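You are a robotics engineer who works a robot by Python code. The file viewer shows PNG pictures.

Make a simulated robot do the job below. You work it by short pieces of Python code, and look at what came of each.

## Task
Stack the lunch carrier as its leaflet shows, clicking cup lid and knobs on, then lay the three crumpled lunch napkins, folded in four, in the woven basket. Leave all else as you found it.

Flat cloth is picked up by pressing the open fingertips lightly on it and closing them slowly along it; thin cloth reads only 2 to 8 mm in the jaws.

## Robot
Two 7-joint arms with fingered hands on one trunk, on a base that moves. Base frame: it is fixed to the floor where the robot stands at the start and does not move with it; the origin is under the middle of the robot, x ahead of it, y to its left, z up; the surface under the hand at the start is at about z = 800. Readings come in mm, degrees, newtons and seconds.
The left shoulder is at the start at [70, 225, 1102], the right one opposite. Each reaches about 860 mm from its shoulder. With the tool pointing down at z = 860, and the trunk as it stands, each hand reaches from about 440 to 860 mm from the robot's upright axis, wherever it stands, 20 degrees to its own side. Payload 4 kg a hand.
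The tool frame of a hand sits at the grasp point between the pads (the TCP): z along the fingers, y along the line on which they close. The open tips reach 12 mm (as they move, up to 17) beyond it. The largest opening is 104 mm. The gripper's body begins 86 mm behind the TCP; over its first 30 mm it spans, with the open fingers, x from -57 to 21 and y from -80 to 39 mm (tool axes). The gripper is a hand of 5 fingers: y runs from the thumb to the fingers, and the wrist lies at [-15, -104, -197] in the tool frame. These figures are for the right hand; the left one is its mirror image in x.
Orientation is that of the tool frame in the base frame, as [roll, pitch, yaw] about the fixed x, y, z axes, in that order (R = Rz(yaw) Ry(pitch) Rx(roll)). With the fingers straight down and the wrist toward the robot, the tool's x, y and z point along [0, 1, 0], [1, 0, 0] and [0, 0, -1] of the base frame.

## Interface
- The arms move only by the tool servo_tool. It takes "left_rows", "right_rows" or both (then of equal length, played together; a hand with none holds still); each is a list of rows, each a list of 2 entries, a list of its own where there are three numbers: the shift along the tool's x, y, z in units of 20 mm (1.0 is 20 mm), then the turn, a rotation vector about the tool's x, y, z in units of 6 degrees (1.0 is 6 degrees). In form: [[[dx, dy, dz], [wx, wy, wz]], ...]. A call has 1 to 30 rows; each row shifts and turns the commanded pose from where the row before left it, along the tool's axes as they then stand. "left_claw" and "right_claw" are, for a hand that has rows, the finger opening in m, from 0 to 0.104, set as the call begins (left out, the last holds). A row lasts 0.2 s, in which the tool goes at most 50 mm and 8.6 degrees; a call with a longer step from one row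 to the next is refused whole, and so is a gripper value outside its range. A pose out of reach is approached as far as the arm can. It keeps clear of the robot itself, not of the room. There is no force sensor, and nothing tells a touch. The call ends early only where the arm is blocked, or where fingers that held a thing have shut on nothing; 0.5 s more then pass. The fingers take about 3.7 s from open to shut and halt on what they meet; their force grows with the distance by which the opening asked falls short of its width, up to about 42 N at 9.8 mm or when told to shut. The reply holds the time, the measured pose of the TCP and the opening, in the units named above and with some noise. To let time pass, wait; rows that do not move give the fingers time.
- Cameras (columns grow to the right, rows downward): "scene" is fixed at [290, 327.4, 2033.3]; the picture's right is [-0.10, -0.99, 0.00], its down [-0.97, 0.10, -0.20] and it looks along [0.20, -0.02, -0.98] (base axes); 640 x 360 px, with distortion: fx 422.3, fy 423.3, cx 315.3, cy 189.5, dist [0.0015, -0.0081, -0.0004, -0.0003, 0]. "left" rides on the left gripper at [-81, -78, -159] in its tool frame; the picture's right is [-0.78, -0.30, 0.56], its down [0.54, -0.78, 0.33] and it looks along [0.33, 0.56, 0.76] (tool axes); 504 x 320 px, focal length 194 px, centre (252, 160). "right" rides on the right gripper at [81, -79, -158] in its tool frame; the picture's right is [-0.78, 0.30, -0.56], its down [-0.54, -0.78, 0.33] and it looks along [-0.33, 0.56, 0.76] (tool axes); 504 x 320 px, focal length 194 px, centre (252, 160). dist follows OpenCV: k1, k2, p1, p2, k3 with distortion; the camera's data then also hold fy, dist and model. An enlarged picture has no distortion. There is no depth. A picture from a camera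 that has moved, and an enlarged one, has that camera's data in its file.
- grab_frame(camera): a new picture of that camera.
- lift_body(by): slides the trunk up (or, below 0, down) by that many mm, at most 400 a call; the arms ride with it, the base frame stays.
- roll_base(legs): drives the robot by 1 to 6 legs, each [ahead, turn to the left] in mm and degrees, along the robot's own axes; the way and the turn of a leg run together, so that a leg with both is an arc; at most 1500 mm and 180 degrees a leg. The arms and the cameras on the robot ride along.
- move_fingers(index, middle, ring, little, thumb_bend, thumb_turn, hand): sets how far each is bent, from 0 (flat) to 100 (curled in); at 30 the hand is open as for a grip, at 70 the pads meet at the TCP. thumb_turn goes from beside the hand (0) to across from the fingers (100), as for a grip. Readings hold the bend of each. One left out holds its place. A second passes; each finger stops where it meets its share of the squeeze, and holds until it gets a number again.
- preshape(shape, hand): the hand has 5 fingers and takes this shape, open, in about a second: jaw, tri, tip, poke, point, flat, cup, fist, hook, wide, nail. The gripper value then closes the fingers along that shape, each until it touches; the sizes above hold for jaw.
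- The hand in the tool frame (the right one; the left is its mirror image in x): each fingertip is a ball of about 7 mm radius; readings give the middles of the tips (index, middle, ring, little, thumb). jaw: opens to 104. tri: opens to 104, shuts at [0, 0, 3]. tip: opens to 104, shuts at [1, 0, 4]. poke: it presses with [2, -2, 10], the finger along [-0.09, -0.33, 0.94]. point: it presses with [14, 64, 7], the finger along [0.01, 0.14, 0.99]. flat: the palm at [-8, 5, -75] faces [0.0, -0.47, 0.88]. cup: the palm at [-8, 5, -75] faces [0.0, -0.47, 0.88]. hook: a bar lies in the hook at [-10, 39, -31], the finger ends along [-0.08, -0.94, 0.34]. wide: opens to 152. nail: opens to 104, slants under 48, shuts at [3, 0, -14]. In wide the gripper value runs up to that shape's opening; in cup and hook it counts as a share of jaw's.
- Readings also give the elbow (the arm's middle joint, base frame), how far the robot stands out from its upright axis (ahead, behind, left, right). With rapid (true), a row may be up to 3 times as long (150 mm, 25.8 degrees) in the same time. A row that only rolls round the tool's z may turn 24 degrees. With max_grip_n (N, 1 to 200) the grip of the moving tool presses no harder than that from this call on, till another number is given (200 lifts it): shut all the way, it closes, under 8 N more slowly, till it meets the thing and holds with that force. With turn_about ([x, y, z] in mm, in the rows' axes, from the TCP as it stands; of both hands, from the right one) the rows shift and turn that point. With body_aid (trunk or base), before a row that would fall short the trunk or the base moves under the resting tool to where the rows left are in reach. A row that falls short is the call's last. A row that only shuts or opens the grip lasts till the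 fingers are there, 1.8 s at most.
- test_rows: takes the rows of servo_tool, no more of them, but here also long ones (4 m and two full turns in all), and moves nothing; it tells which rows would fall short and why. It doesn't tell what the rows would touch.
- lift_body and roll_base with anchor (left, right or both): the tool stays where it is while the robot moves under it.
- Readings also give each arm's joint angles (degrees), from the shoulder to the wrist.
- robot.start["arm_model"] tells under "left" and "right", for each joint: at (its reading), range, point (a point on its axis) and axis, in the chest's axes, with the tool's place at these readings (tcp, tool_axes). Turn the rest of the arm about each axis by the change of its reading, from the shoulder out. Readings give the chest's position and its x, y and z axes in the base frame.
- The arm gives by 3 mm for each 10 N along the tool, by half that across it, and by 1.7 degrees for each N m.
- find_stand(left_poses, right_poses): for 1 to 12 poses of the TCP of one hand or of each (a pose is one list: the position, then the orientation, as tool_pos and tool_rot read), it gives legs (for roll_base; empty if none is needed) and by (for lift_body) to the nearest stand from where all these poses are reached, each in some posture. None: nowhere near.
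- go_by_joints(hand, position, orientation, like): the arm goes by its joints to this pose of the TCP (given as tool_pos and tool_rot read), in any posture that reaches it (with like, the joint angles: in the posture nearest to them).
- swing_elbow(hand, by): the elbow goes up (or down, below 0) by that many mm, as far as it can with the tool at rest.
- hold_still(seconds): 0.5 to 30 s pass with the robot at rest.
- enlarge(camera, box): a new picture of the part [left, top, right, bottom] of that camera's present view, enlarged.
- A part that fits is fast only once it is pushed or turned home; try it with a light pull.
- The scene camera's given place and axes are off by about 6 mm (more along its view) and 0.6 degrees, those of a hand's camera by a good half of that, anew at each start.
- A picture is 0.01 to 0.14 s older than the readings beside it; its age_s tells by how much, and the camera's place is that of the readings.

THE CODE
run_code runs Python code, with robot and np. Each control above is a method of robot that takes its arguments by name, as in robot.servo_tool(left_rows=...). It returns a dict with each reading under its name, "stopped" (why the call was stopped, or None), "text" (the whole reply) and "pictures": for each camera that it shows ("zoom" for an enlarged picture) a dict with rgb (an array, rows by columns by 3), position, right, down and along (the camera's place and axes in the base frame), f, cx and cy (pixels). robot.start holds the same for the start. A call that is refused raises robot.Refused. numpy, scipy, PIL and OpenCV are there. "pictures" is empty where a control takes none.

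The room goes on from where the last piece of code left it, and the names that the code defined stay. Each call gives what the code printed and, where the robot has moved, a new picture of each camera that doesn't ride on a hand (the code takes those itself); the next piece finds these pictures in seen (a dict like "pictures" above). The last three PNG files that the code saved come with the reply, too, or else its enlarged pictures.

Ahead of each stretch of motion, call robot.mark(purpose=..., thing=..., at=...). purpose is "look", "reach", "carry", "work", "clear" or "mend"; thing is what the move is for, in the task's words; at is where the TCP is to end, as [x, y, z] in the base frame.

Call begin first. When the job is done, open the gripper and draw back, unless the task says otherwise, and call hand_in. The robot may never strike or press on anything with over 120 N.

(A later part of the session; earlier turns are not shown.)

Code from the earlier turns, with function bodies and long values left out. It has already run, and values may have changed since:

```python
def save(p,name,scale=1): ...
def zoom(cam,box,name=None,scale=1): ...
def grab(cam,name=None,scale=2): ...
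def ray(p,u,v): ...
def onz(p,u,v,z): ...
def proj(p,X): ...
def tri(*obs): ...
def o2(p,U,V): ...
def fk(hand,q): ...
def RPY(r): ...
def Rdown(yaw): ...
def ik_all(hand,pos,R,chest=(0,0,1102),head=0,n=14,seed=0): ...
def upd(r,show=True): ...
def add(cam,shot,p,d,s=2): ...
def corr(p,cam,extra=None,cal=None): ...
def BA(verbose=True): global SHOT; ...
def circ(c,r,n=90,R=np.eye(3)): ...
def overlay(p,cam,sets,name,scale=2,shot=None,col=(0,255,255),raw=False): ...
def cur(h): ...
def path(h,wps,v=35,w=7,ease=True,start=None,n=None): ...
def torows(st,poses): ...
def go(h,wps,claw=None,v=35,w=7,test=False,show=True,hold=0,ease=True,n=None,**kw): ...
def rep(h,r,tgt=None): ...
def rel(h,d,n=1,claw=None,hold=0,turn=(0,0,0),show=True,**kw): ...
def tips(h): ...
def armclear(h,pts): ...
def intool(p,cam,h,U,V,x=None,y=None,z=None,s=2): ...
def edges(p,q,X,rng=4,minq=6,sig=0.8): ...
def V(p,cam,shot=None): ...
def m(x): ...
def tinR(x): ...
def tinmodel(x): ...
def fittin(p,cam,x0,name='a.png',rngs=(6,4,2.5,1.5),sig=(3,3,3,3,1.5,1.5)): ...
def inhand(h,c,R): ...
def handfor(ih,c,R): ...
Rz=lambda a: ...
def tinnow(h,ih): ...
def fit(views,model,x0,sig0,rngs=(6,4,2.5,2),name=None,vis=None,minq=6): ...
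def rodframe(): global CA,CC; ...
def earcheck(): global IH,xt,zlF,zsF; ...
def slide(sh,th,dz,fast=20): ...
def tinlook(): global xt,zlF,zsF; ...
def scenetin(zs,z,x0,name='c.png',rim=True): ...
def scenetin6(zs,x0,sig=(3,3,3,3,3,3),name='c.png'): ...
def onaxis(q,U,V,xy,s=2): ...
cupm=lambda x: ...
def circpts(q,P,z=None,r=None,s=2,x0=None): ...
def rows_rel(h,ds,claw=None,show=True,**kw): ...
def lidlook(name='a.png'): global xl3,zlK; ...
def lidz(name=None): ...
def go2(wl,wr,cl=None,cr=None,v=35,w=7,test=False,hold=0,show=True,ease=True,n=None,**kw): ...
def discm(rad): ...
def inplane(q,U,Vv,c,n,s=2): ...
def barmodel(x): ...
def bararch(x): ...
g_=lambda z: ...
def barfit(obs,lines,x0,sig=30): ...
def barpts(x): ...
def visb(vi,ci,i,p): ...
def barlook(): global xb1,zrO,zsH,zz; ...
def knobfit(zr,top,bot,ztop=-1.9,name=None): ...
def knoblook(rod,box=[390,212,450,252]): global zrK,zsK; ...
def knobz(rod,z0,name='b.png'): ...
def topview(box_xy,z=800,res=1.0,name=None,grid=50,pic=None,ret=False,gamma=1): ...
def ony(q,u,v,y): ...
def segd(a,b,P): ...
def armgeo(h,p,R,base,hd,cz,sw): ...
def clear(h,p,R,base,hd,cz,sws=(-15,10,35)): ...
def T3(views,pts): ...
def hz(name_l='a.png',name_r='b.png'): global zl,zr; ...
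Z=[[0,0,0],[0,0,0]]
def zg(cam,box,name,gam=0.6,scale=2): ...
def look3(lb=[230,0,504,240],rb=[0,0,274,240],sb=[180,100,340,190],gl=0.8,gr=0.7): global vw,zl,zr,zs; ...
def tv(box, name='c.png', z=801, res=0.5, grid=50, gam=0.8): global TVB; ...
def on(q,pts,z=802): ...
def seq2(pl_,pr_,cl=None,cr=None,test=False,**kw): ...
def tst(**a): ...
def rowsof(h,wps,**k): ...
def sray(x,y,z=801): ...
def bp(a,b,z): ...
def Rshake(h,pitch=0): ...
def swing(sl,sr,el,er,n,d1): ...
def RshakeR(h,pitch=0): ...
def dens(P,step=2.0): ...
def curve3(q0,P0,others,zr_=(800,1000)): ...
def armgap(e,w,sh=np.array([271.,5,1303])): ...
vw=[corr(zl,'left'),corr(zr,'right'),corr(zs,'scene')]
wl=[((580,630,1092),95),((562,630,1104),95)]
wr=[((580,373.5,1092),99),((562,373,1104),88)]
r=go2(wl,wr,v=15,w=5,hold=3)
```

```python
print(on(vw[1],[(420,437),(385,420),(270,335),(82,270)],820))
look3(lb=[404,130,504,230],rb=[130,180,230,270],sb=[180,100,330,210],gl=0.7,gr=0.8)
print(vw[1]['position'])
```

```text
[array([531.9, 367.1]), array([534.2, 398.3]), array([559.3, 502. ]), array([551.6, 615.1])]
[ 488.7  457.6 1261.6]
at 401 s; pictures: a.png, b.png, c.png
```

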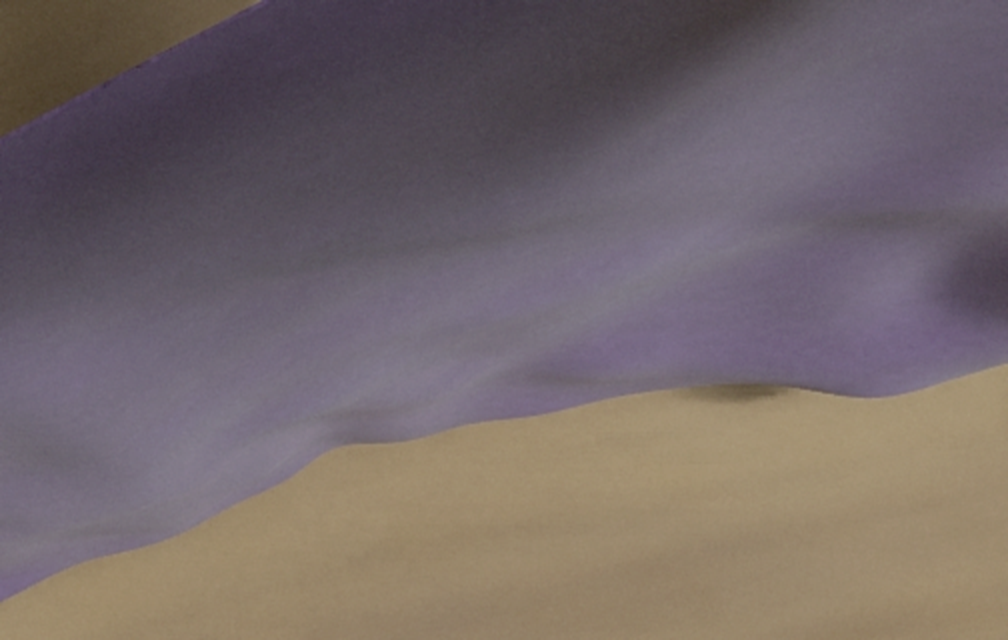

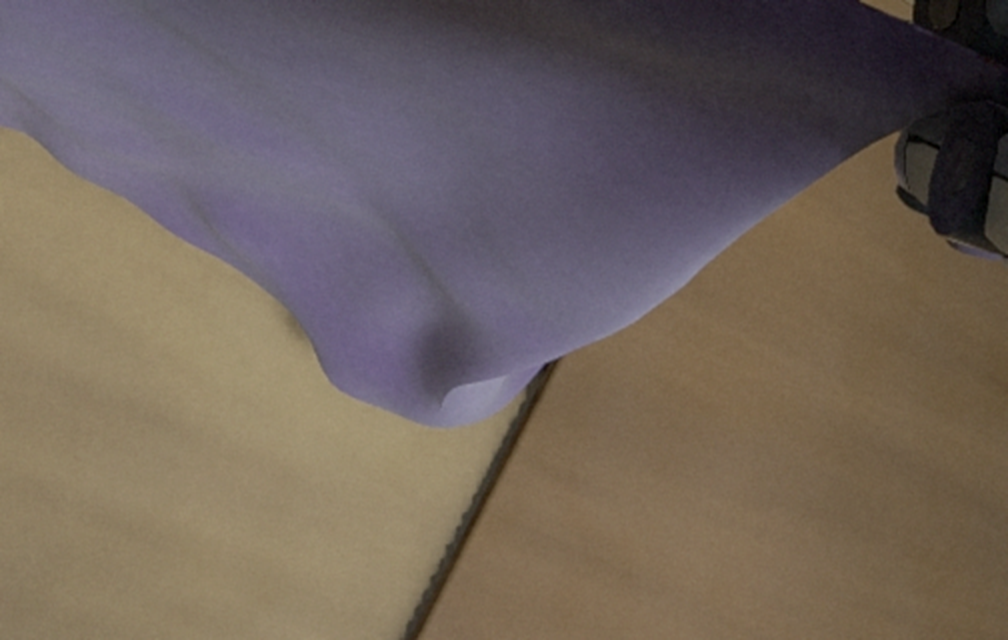

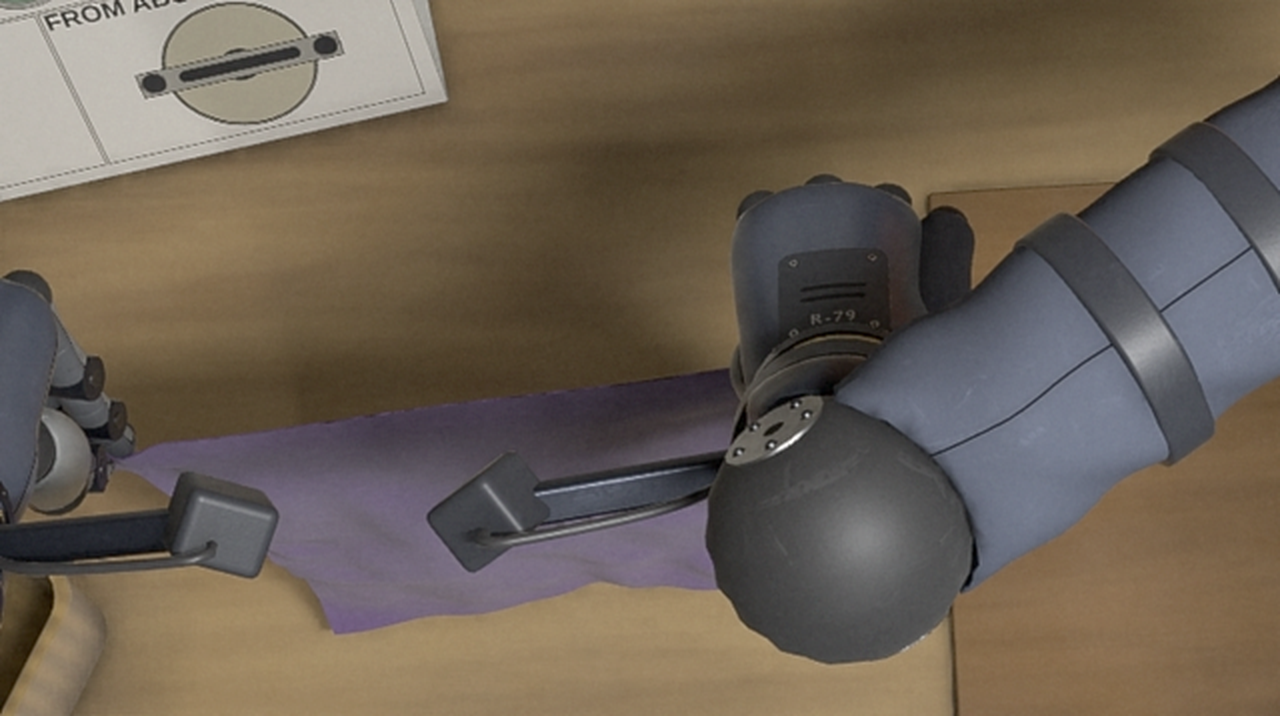

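```python
xz=[(620,1118),(680,1118),(703,1102),(697,1080),(655,1034),(585,985),(520,950)]
yl=[95,95,95,95,97,100,104]; yr=[94,98,100,100,102,106,110]
wl=[((x,630,z),a) for (x,z),a in zip(xz,yl)]
wr=[((x,373,z),a) for (x,z),a in zip(xz,yr)]
go2(wl,wr,test=True,v=24)
print(len(path('left',wl,24,7)))
```

```text
every row is in reach
left fingertips at the last pose, as now bent (base frame): [[524.0, 622.0, 946.0], [518.0, 640.0, 947.0], [511.0, 655.0, 1016.0], [507.0, 666.0, 1021.0], [516.0, 629.0, 947.0]]
right fingertips at the last pose, as now bent (base frame): [[518.0, 386.0, 946.0], [523.0, 366.0, 946.0], [525.0, 346.0, 1016.0], [528.0, 336.0, 1020.0], [514.0, 373.0, 947.0]]
18
at 401 s; pictures: scene
```

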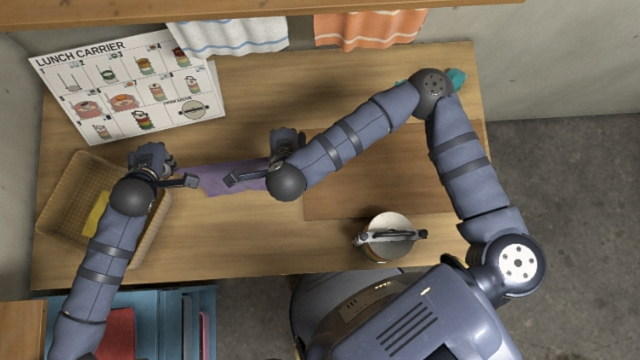

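```python
dy=[3,8,12,14,15,15,15]
yl=[95,95,95,95,96,98,101]
wl=[((x,630+d,z),a) for (x,z),a,d in zip(xz,yl,dy)]
wr=[((x,373+d,z),a) for (x,z),a,d in zip(xz,yr,dy)]
robot.mark(purpose='work',thing='purple napkin',at=[520,388,950])
r=go2(wl,wr,v=24)
pl=grab('left','a.png');pr=grab('right','b.png')
tv([440,800,260,720],'c.png')
```

```text
left t 405.0 stopped None pos [521.1, 644.7, 950.1] rot [179.6, 0.3, 100.7] open 0.0 err [ 1.1 -0.3  0.1] 
  q [68.6, 64.0, -92.2, 107.9, 44.1, -44.7, 51.8] elb [139.0, 747.0, 1244.0] chest [122.9, 188.4, 1303.9]
  >> ["left joints allow a turn about the tool's z of: [20.0, -140.0]", "right joints allow a turn about the tool's z of: [80.0, -80.0]"]
right t 405.0 stopped None pos [521.0, 388.3, 950.5] rot [179.9, -0.2, 109.8] open 0.0 err [1.  0.3 0.5] 
  q [75.4, 11.7, -105.2, 110.1, 34.1, -89.1, 108.3] elb [581.0, 77.0, 1216.0] chest [122.9, 188.4, 1303.9]
  >> ["left joints allow a turn about the tool's z of: [20.0, -140.0]", "right joints allow a turn about the tool's z of: [80.0, -80.0]"]
tv: x=800-0.5*row, y=720-0.5*col
at 405 s; pictures: scene, a.png, b.png, c.png
```

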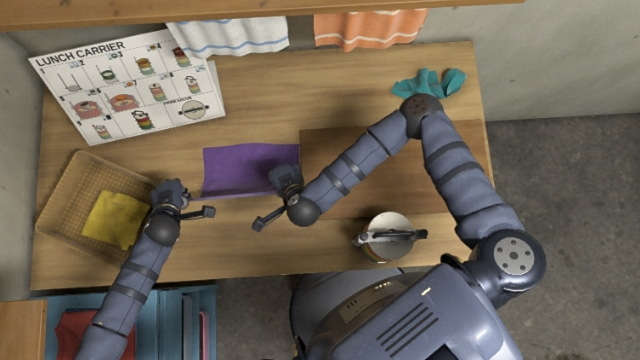

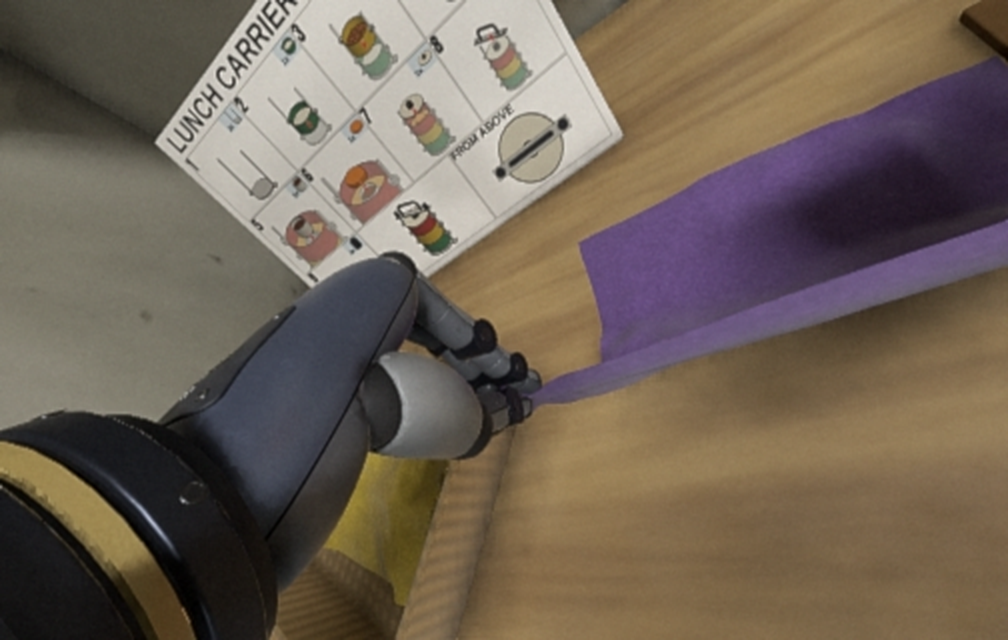

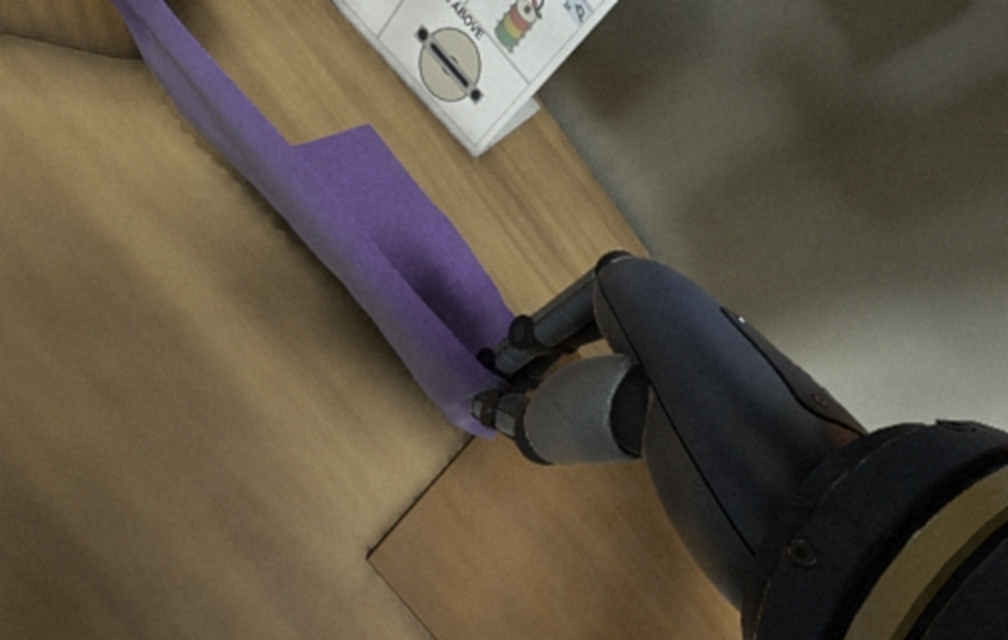

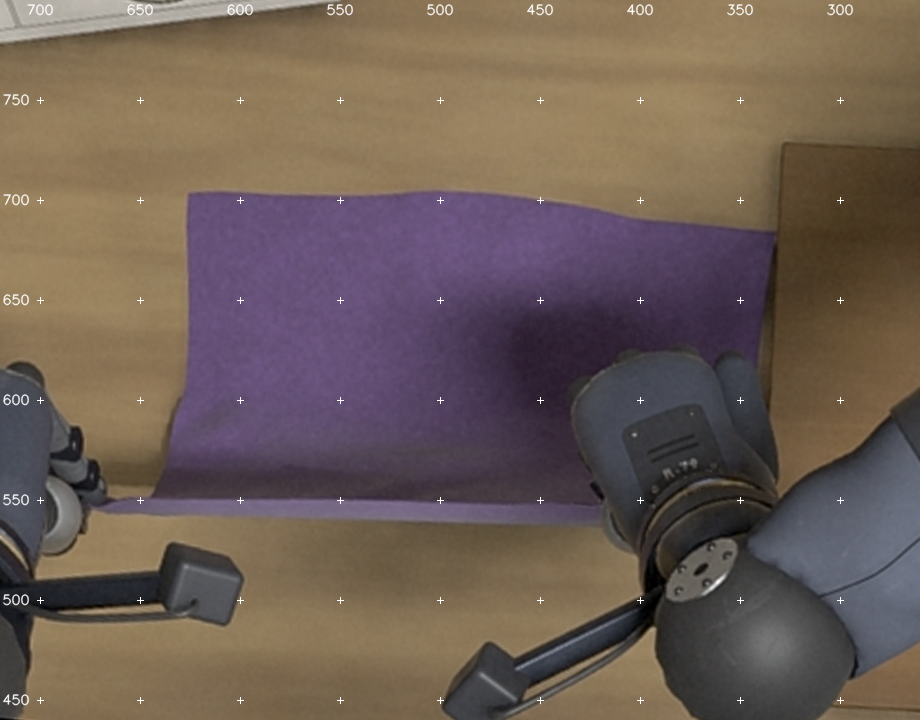

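```python
off=[(0,936,0.55),(45,912,0.9),(95,870,1),(125,838,1),(131,822,1)]
wl=[((556+o,645-28*s,z),a) for (o,z,s),a in zip(off,[99,96,92,90,90])]
wr=[((556+o-15*s,388.5-28*s,z),a) for (o,z,s),a in zip(off,[108,104,99,96,96])]
go2(wl,wr,test=True,v=20)
robot.mark(purpose='work',thing='purple napkin',at=[672,360,822])
r=go2(wl,wr,v=20)
pl=grab('left','a.png');pr=grab('right','b.png')
tv([480,800,260,720],'c.png')
```

```text
every row is in reach
left fingertips at the last pose, as now bent (base frame): [[687.0, 610.0, 817.0], [685.0, 629.0, 818.0], [682.0, 644.0, 887.0], [681.0, 656.0, 892.0], [681.0, 619.0, 818.0]]
right fingertips at the last pose, as now bent (base frame): [[672.0, 374.0, 817.0], [672.0, 354.0, 817.0], [669.0, 334.0, 887.0], [671.0, 323.0, 891.0], [665.0, 363.0, 818.0]]
left t 408.3 stopped None pos [686.4, 618.0, 821.7] rot [-179.5, 0.1, 90.2] open 0.0 err [-0.6  1.  -0.3] 
  q [63.8, 26.4, -95.4, 51.3, 72.6, -26.1, 13.2] elb [310.0, 644.0, 1167.0] chest [123.0, 188.4, 1303.0]
  >> ["left joints allow a turn about the tool's z of: [0.0, 0.0]", "right joints allow a turn about the tool's z of: [70.0, -70.0]"]
right t 408.3 stopped None pos [670.7, 361.7, 821.8] rot [-179.8, 0.1, 96.3] open 0.0 err [-1.3  1.2 -0.2] 
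  q [65.7, 13.3, -107.2, 76.4, 29.7, -67.4, 104.1] elb [565.0, 60.0, 1164.0] chest [123.0, 188.4, 1303.0]
  >> ["left joints allow a turn about the tool's z of: [0.0, 0.0]", "right joints allow a turn about the tool's z of: [70.0, -70.0]"]
tv: x=800-0.5*row, y=720-0.5*col
at 408 s; pictures: scene, a.png, b.png, c.png
```

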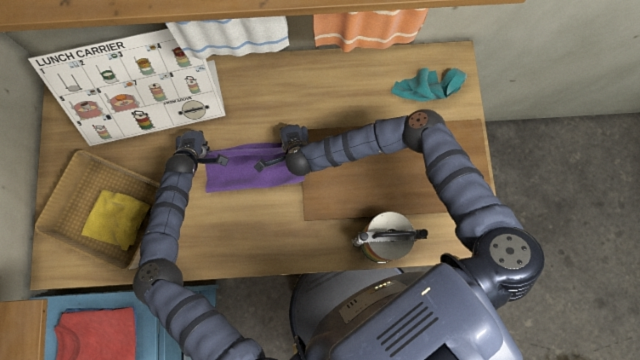

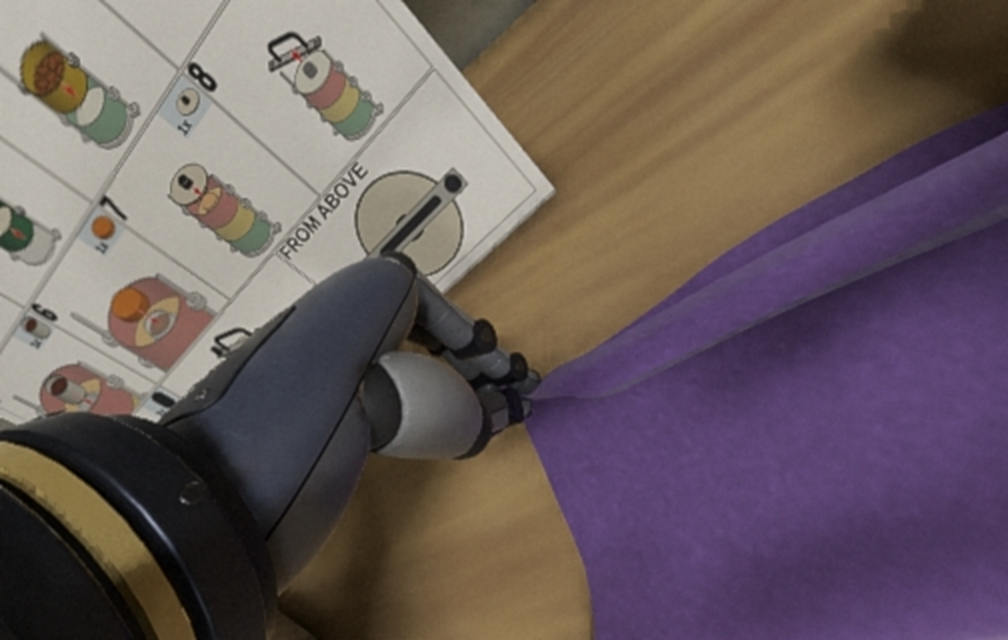

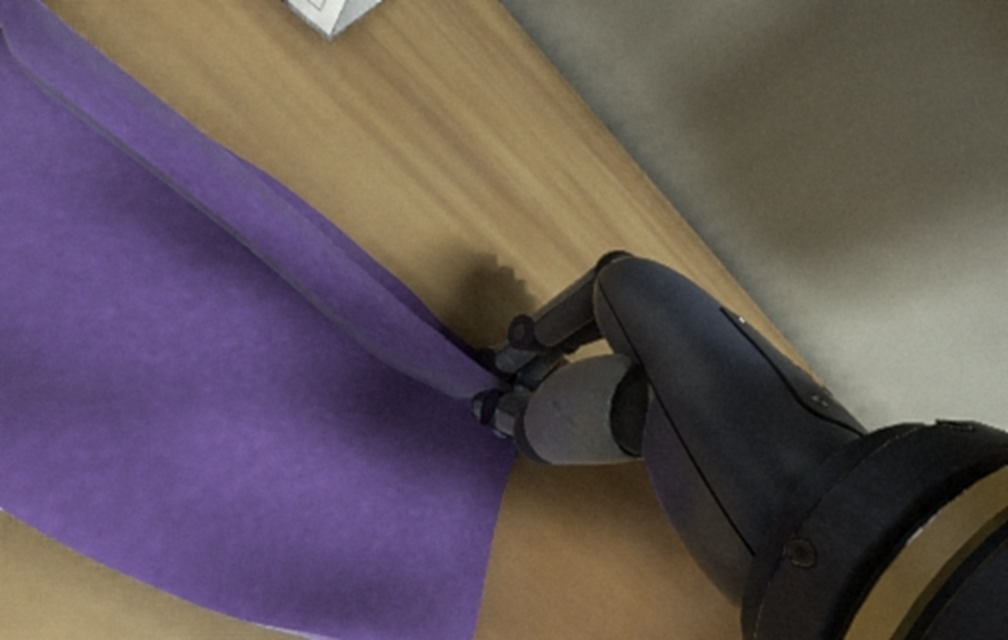

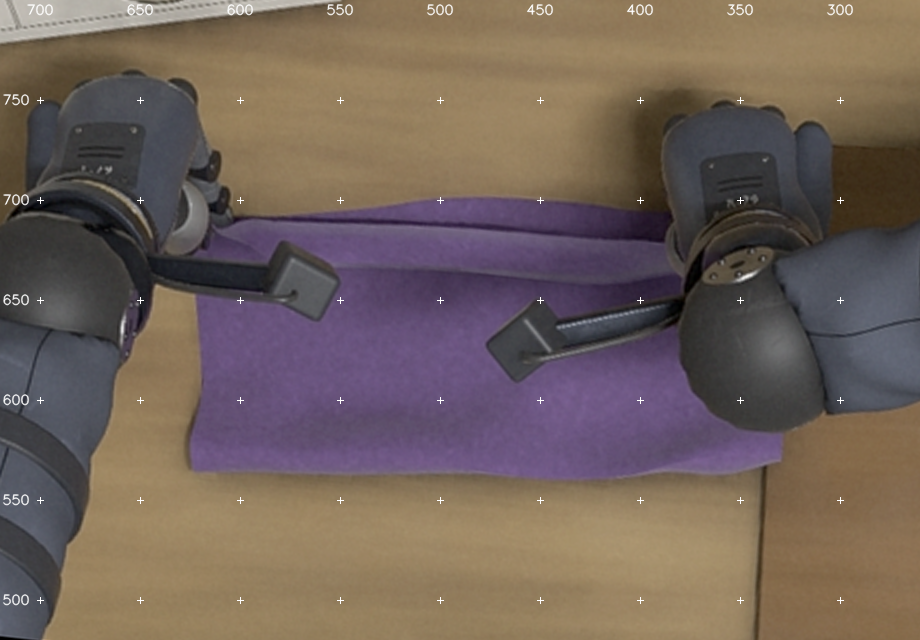

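```python
look3(lb=[240,110,400,230],rb=[120,120,280,240],sb=[195,135,290,185],gl=0.6,gr=0.6)
```

```text
at 408 s; pictures: a.png, b.png, c.png
```

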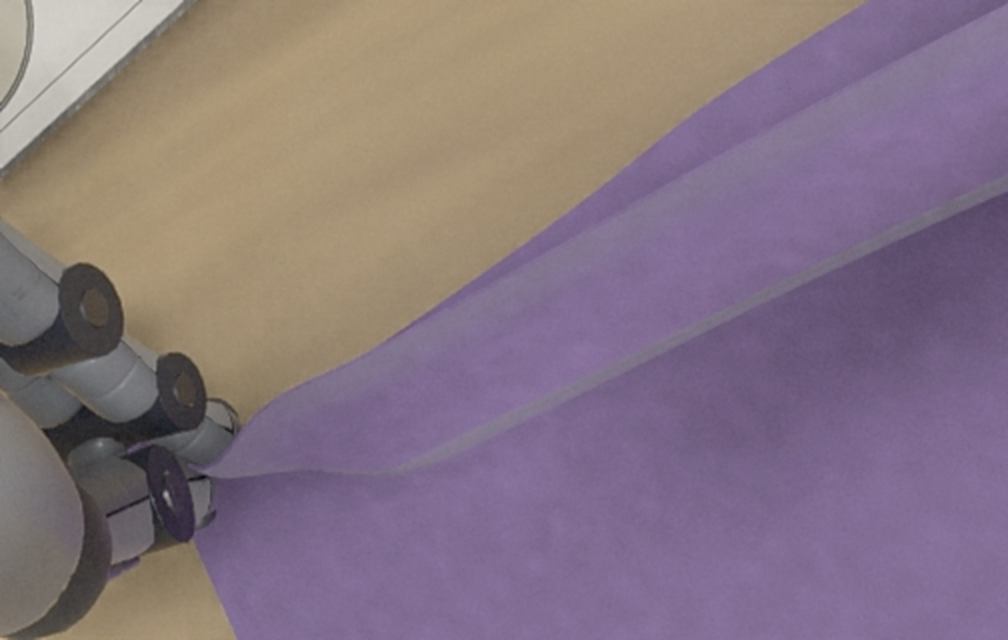

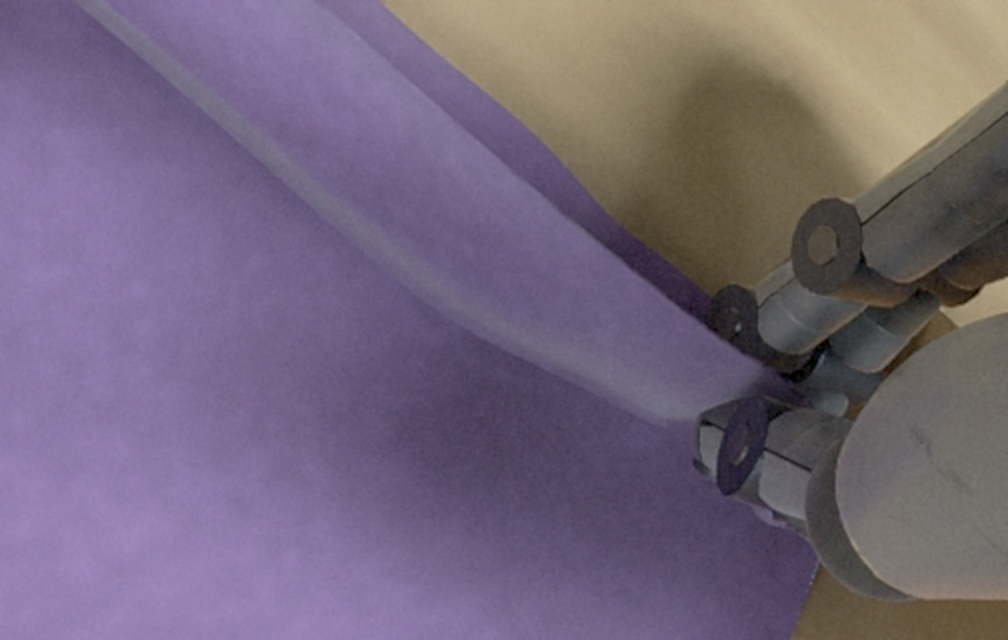

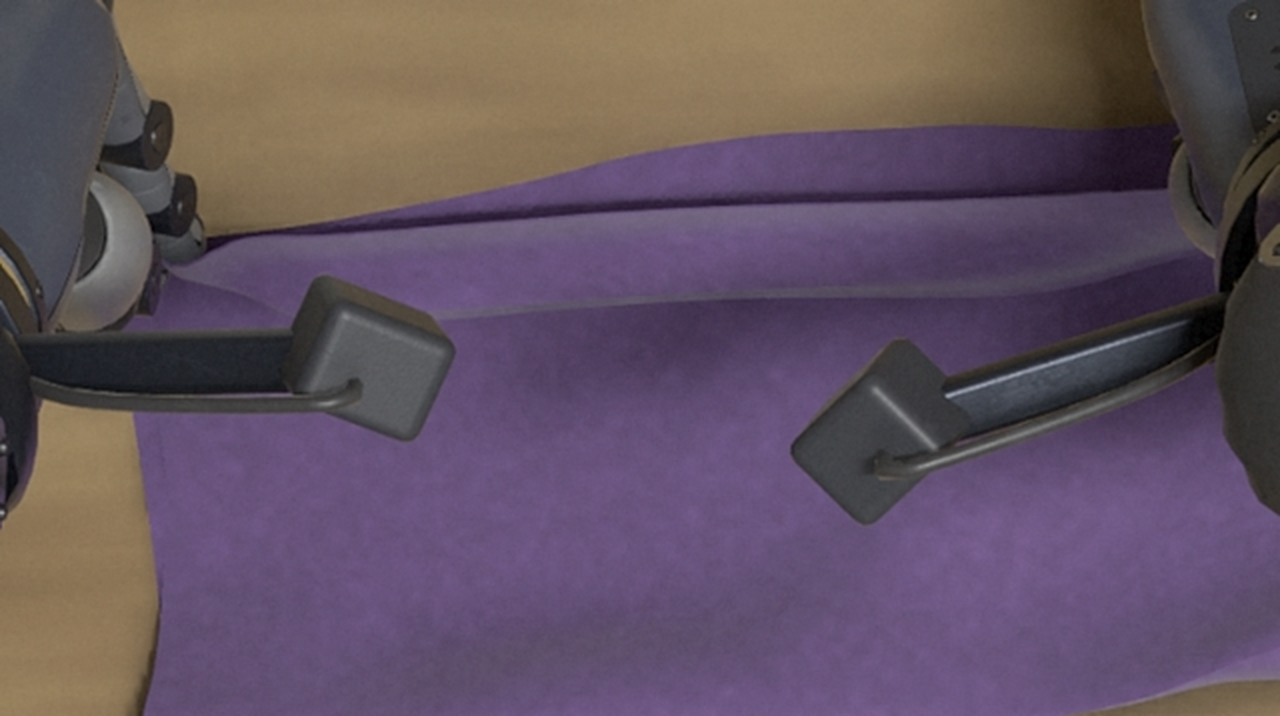

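```python
robot.mark(purpose='clear',thing='purple napkin',at=[680,352,870])
sl,sr=cur('left'),cur('right')
PL=[sl]*2+path('left',[((689,619,828),90),((693,621,848),92),((690,618,875),98)],v=14)
PR=[sr]*2+path('right',[((673,360,828),96),((677,356,848),98),((680,345,875),102)],v=14)
seq2(PL,PR,test=True)
r=seq2(PL,PR,cl=24,cr=24)
pl=grab('left','a.png');pr=grab('right','b.png')
tv([480,800,260,720],'c.png')
```

```text
every row is in reach
left fingertips at the last pose, as now bent (base frame): [[692.0, 609.0, 870.0], [687.0, 628.0, 871.0], [682.0, 643.0, 940.0], [679.0, 655.0, 945.0], [685.0, 617.0, 871.0]]
right fingertips at the last pose, as now bent (base frame): [[680.0, 357.0, 870.0], [682.0, 337.0, 870.0], [681.0, 317.0, 940.0], [683.0, 306.0, 944.0], [675.0, 346.0, 871.0]]
stopped None t 411.0
left [689.2, 619.6, 873.8] [179.7, -0.3, 98.0] open 26.1 q [69.1, 30.9, -96.5, 63.2, 57.0, -33.8, 37.6] elb [302.0, 666.0, 1196.0]
right [680.1, 343.5, 874.2] [180.0, 0.0, 101.8] open 25.4 q [72.2, 20.5, -107.4, 87.3, 32.6, -67.2, 99.4] elb [585.0, 25.0, 1201.0]
tv: x=800-0.5*row, y=720-0.5*col
at 411 s; pictures: scene, a.png, b.png, c.png
```

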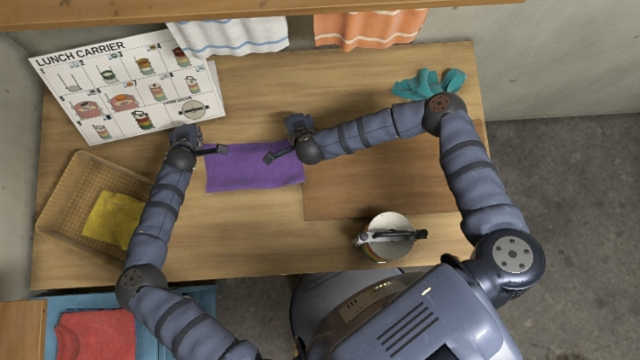

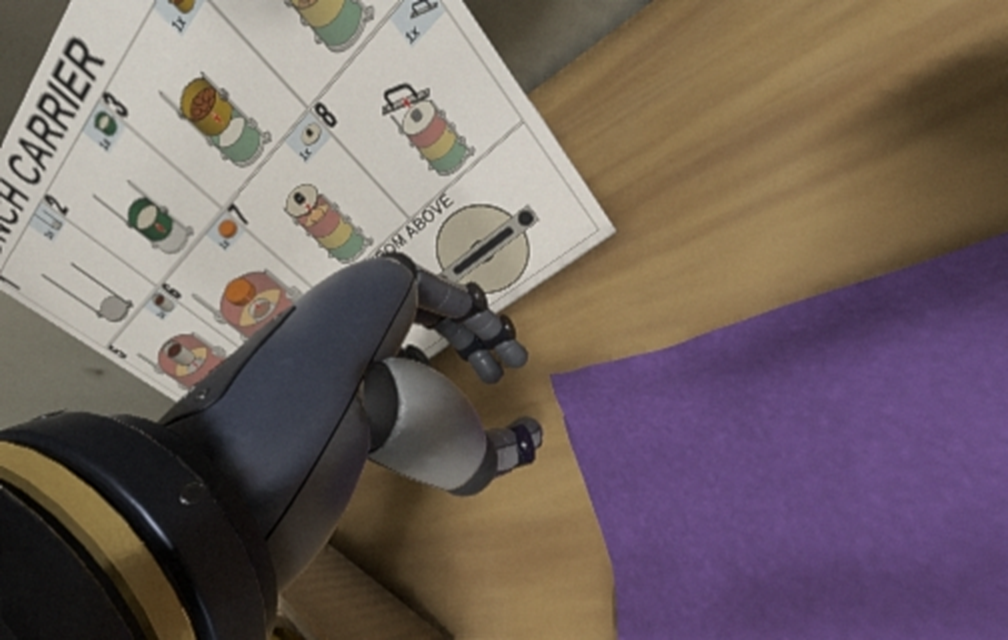

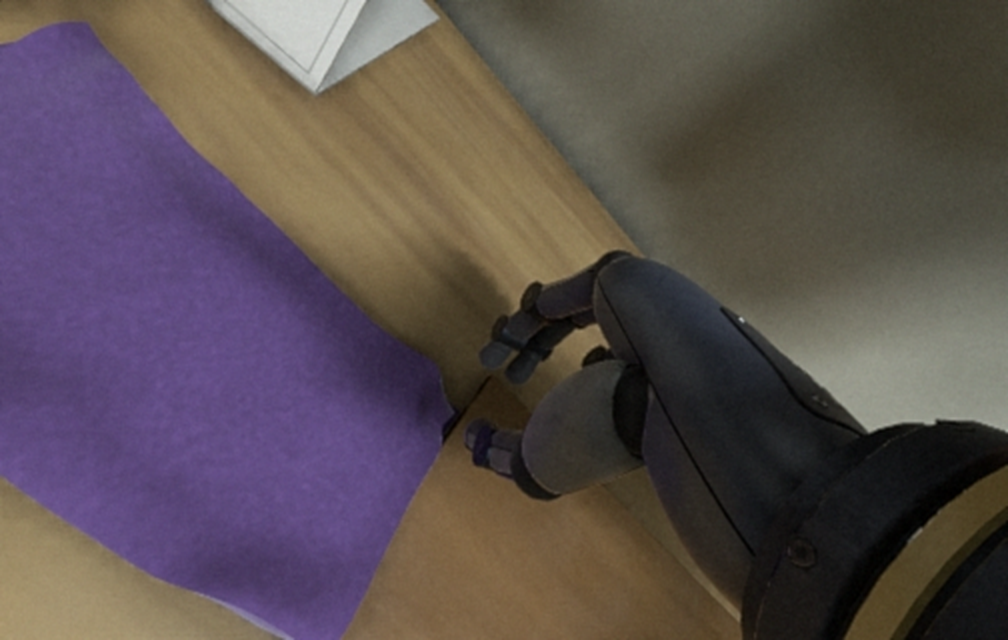

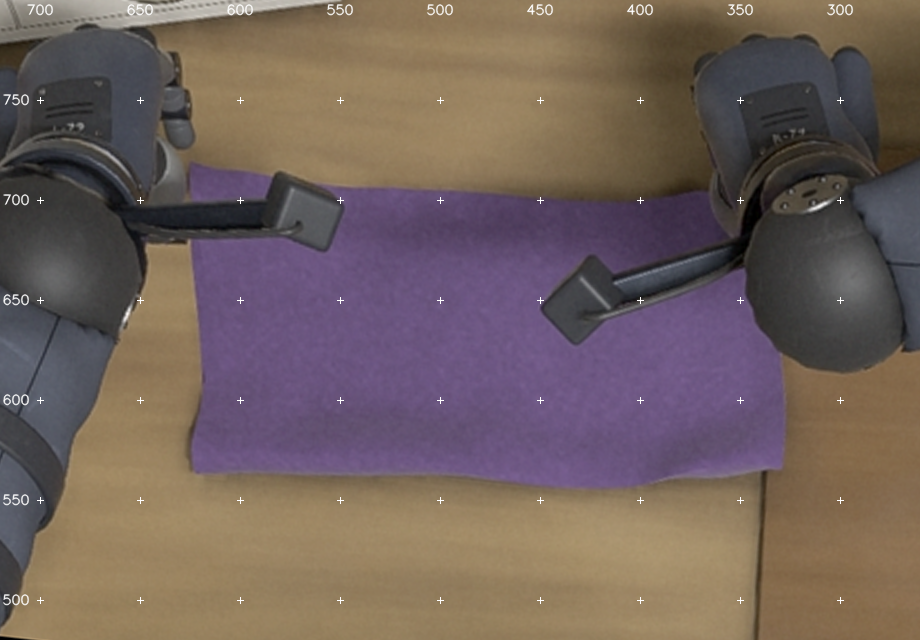

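```python
look3(lb=[250,160,340,230],rb=[180,160,260,240],sb=[195,130,315,200],gl=0.6,gr=0.45)
```

```text
at 411 s; pictures: a.png, b.png, c.png
```

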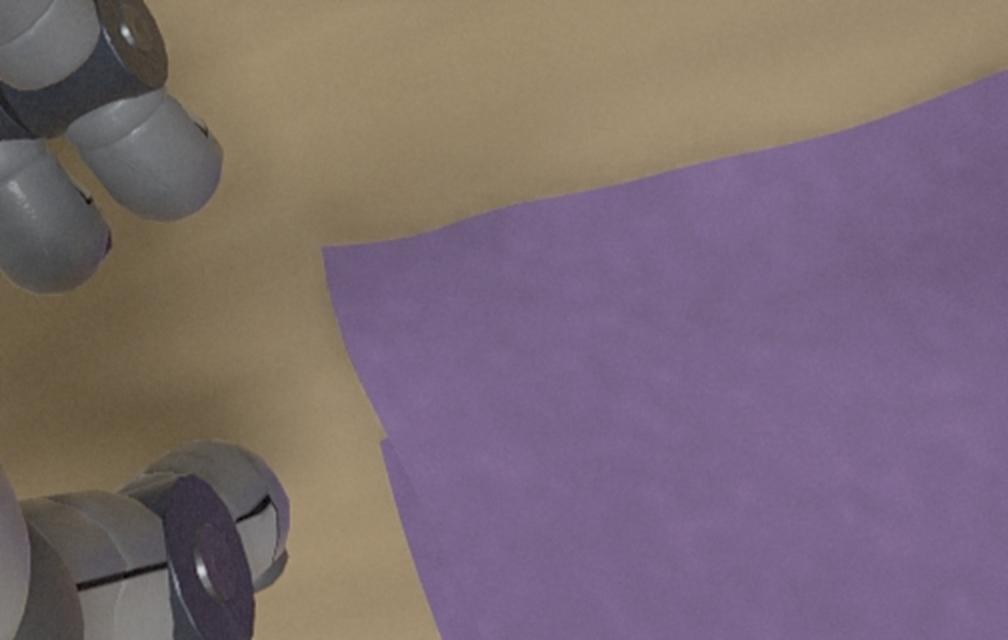

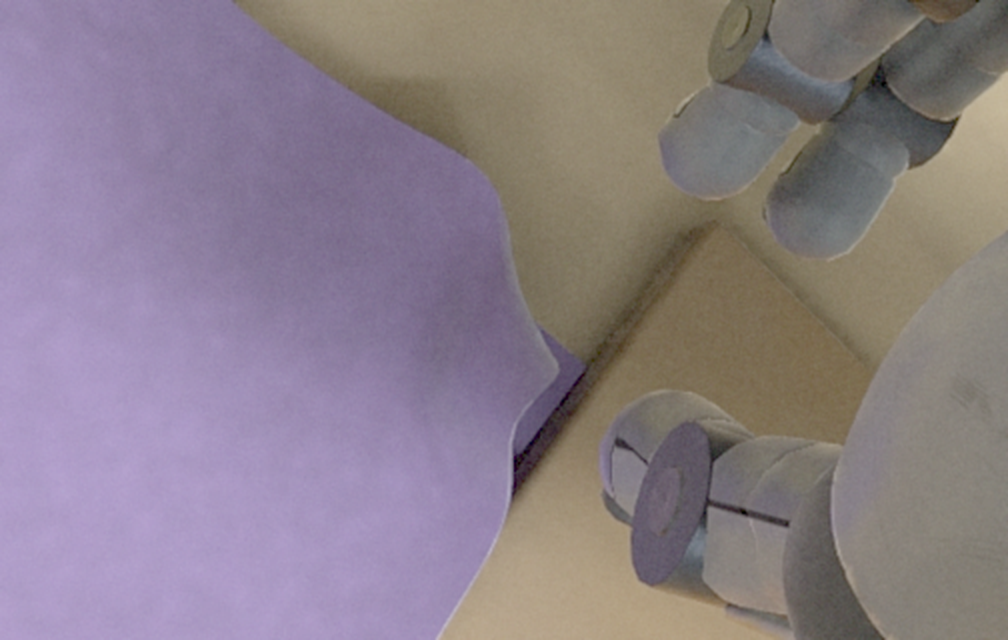

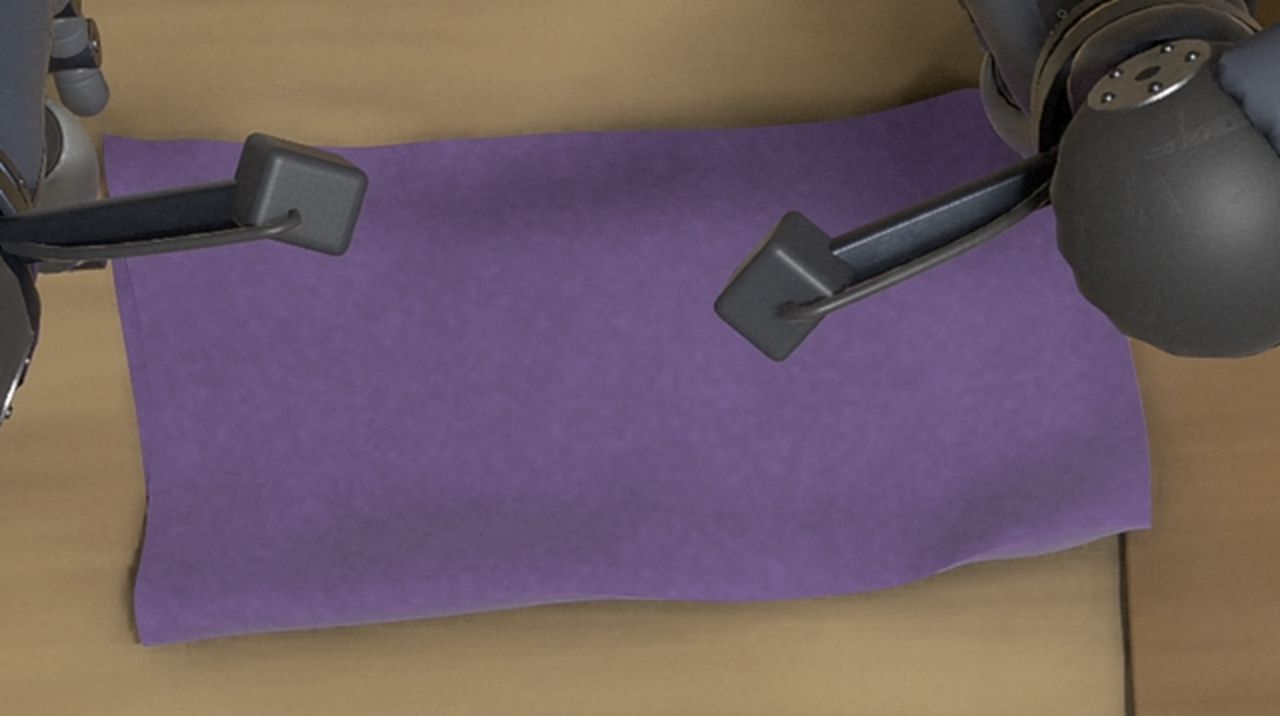

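```python
print(on(vw[0],[(323,248),(382,438)],803), on(vw[1],[(585,370),(480,170),(557,368)],805))
print(on(vw[2],[(103,135),(143,643),(1150,527),(620,130),(640,600)],806))
wl=[((670,560,880),130),((642,495,852),165),((633,477,830),180)]
wr=[((700,270,905),112),((735,150,930),128),((760,70,935),135)]
go2(wl,wr,test=True,v=32)
```

```text
[array([718.9, 625.9]), array([689.4, 624.4])] [array([690.6, 332.7]), array([704.8, 366.4]), array([687.7, 336.9])]
[array([716.7, 623.6]), array([562.6, 621.1]), array([564.3, 329.2]), array([701.2, 471.8]), array([559.2, 477.8])]
every row is in reach
left fingertips at the last pose, as now bent (base frame): [[641.0, 496.0, 826.0], [624.0, 496.0, 826.0], [608.0, 470.0, 886.0], [597.0, 469.0, 892.0], [633.0, 457.0, 827.0]]
right fingertips at the last pose, as now bent (base frame): [[768.0, 90.0, 931.0], [780.0, 78.0, 932.0], [774.0, 47.0, 990.0], [780.0, 38.0, 997.0], [747.0, 56.0, 932.0]]
at 411 s; pictures: scene
```

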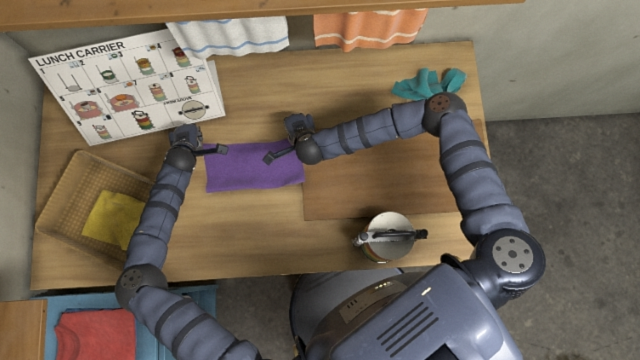

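```python
sl,sr=cur('left'),cur('right')
A=path('left',[((645,603,845),106),((623,595,820),110),((621,595,811.2),110)],v=22)
B=[A[-1]]+path('left',[((597,595,811.2),110)],v=7,start=A[-1],ease=False)
C=path('left',[((597,594,826),111),((612,560,850),135),((628,500,850),168),((631,477,834),180)],v=28,start=B[-1])
PL=A+B+C
PR=path('right',wr,v=26)
print(len(A),len(B),len(C),len(PR))
seq2(PL,PR,test=True)
robot.mark(purpose='work',thing='purple napkin',at=[597,595,811])
n1=len(A)+len(B)+2
r=seq2(PL[:n1],PR[:n1])
robot.mark(purpose='reach',thing='purple napkin',at=[631,477,834])
r=seq2(PL[n1:],PR[n1:] or [PR[-1]],cl=62)
pl=grab('left','a.png');pr=grab('right','b.png')
tv([480,800,260,720],'c.png')
```

```text
6 5 12 13
every row is in reach
left fingertips at the last pose, as now bent (base frame): [[639.0, 496.0, 830.0], [622.0, 496.0, 830.0], [606.0, 470.0, 890.0], [595.0, 469.0, 896.0], [631.0, 457.0, 831.0]]
right fingertips at the last pose, as now bent (base frame): [[768.0, 90.0, 930.0], [780.0, 78.0, 931.0], [773.0, 47.0, 989.0], [780.0, 38.0, 996.0], [747.0, 56.0, 931.0]]
stopped None t 414.1
left [597.4, 591.0, 833.8] [179.8, 0.1, 115.0] open 22.6 q [58.4, 39.4, -92.6, 86.0, 25.8, -50.8, 77.2] elb [244.0, 688.0, 1162.0]
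right [761.1, 70.1, 934.4] [-180.0, 0.0, 134.8] open 25.4 q [91.5, 65.4, -123.2, 95.7, 74.5, -22.0, 18.0] elb [521.0, -210.9, 1296.0]
stopped None t 416.7
left [631.5, 477.1, 833.3] [-179.9, -0.4, 180.0] open 61.2 q [54.2, 2.9, -79.9, 56.3, 25.2, -97.8, 124.0] elb [357.0, 520.0, 1113.0]
right [759.9, 70.1, 935.0] [180.0, 0.1, 135.3] open 25.4 q [91.5, 65.5, -123.3, 95.7, 75.1, -21.8, 17.0] elb [521.0, -211.0, 1297.0]
tv: x=800-0.5*row, y=720-0.5*col
at 417 s; pictures: scene, a.png, b.png, c.png
```

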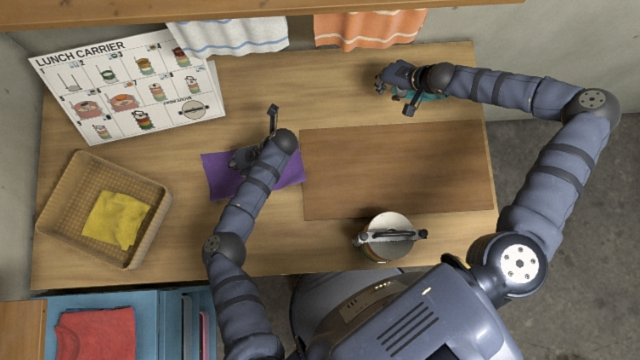

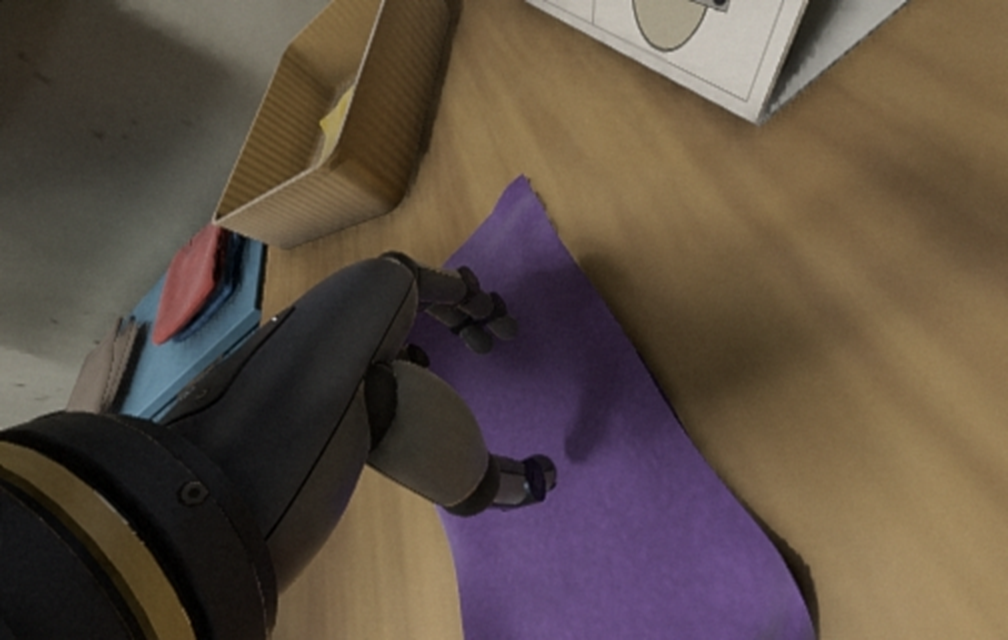

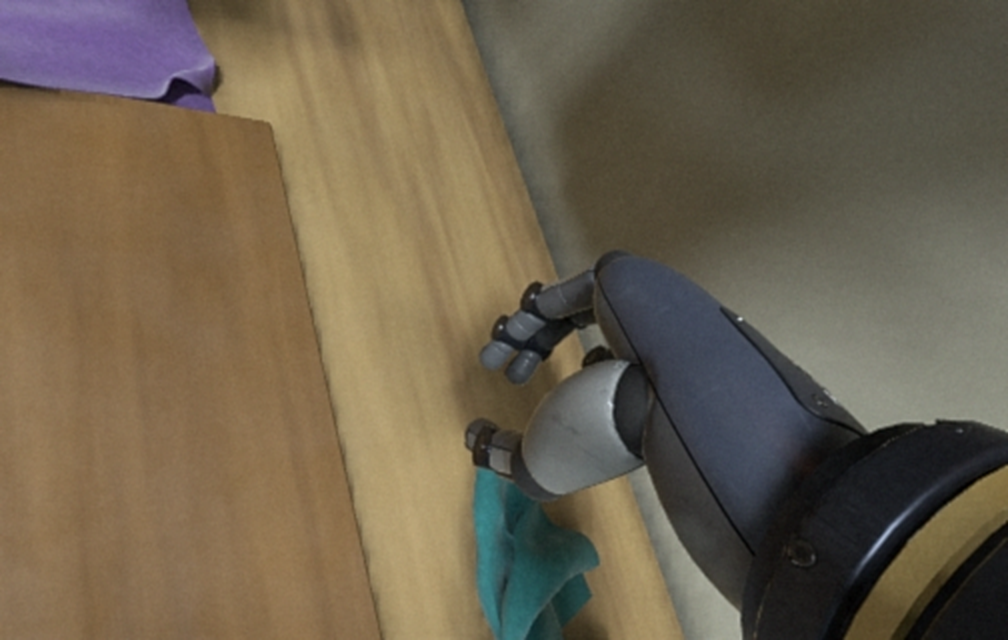

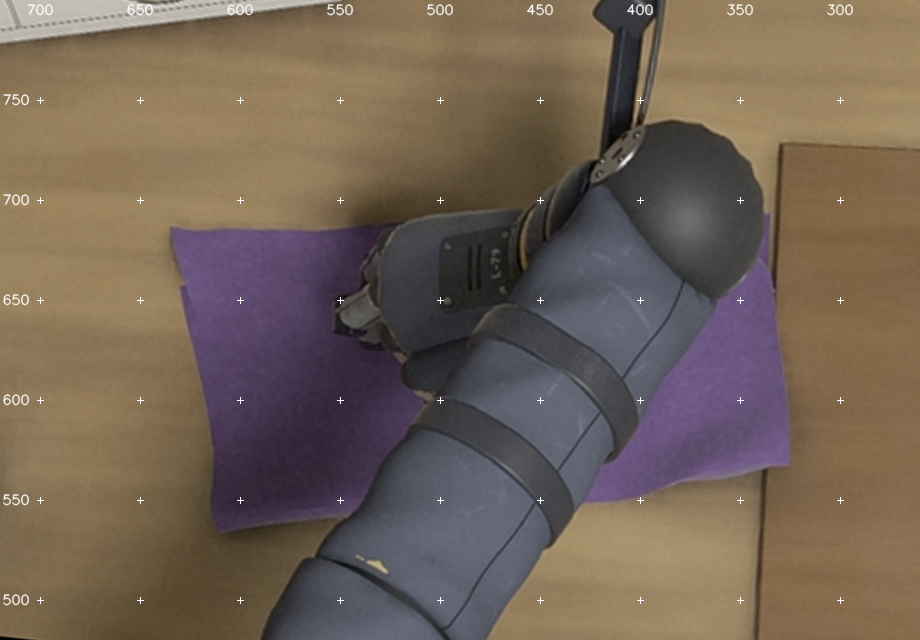

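```python
W=[((621,476.5,820),184),((617,476.5,810),186)]
go('left',W,test=True,v=10)
robot.mark(purpose='reach',thing='purple napkin',at=[617,476.5,810])
r=go('left',W,v=10)
r=robot.servo_tool(left_rows=[Z]*7,left_claw=0.0,max_grip_n=18);upd(r)
robot.mark(purpose='work',thing='purple napkin',at=[618,480,880])
r=go('left',[((618,480,880),184)],v=18)
pl=grab('left','a.png');pr=grab('right','b.png')
tv([480,800,260,720],'c.png')
```

```text
every row is in reach
left fingertips at the last pose, as now bent (base frame): [[622.0, 515.0, 806.0], [605.0, 514.0, 806.0], [593.0, 467.0, 866.0], [582.0, 465.0, 872.0], [621.0, 438.0, 807.0]]
left t 418.0 stopped None pos [617.2, 476.4, 812.6] rot [179.6, 0.3, -174.1] open 61.2 err [ 0.2 -0.1  2.6] 
  q [51.7, 1.6, -79.0, 53.5, 23.9, -98.2, 129.3] elb [351.0, 510.0, 1102.0] chest [122.4, 187.7, 1303.8]
  >> ["left joints allow a turn about the tool's z of: [120.0, -30.0]"]
stopped None t 422.4
left [617.3, 475.9, 813.0] [179.8, 0.3, -174.0] open 0.0 q [51.7, 1.6, -78.8, 53.5, 24.0, -98.3, 129.3] elb [351.0, 510.0, 1102.0]
right [759.1, 69.4, 935.3] [180.0, 0.1, 135.3] open 25.4 q [91.5, 65.5, -123.3, 95.8, 75.1, -21.8, 17.0] elb [521.0, -211.0, 1297.0]
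left t 423.9 stopped None pos [618.2, 481.0, 877.6] rot [-180.0, -0.1, -176.0] open 0.0 err [ 0.2  1.  -2.4] 
  q [55.8, 6.8, -77.3, 66.6, 27.1, -107.1, 127.4] elb [353.0, 544.0, 1122.0] chest [122.9, 188.3, 1303.3]
  >> ["left joints allow a turn about the tool's z of: [120.0, -50.0]"]
tv: x=800-0.5*row, y=720-0.5*col
at 424 s; pictures: scene, a.png, b.png, c.png
```

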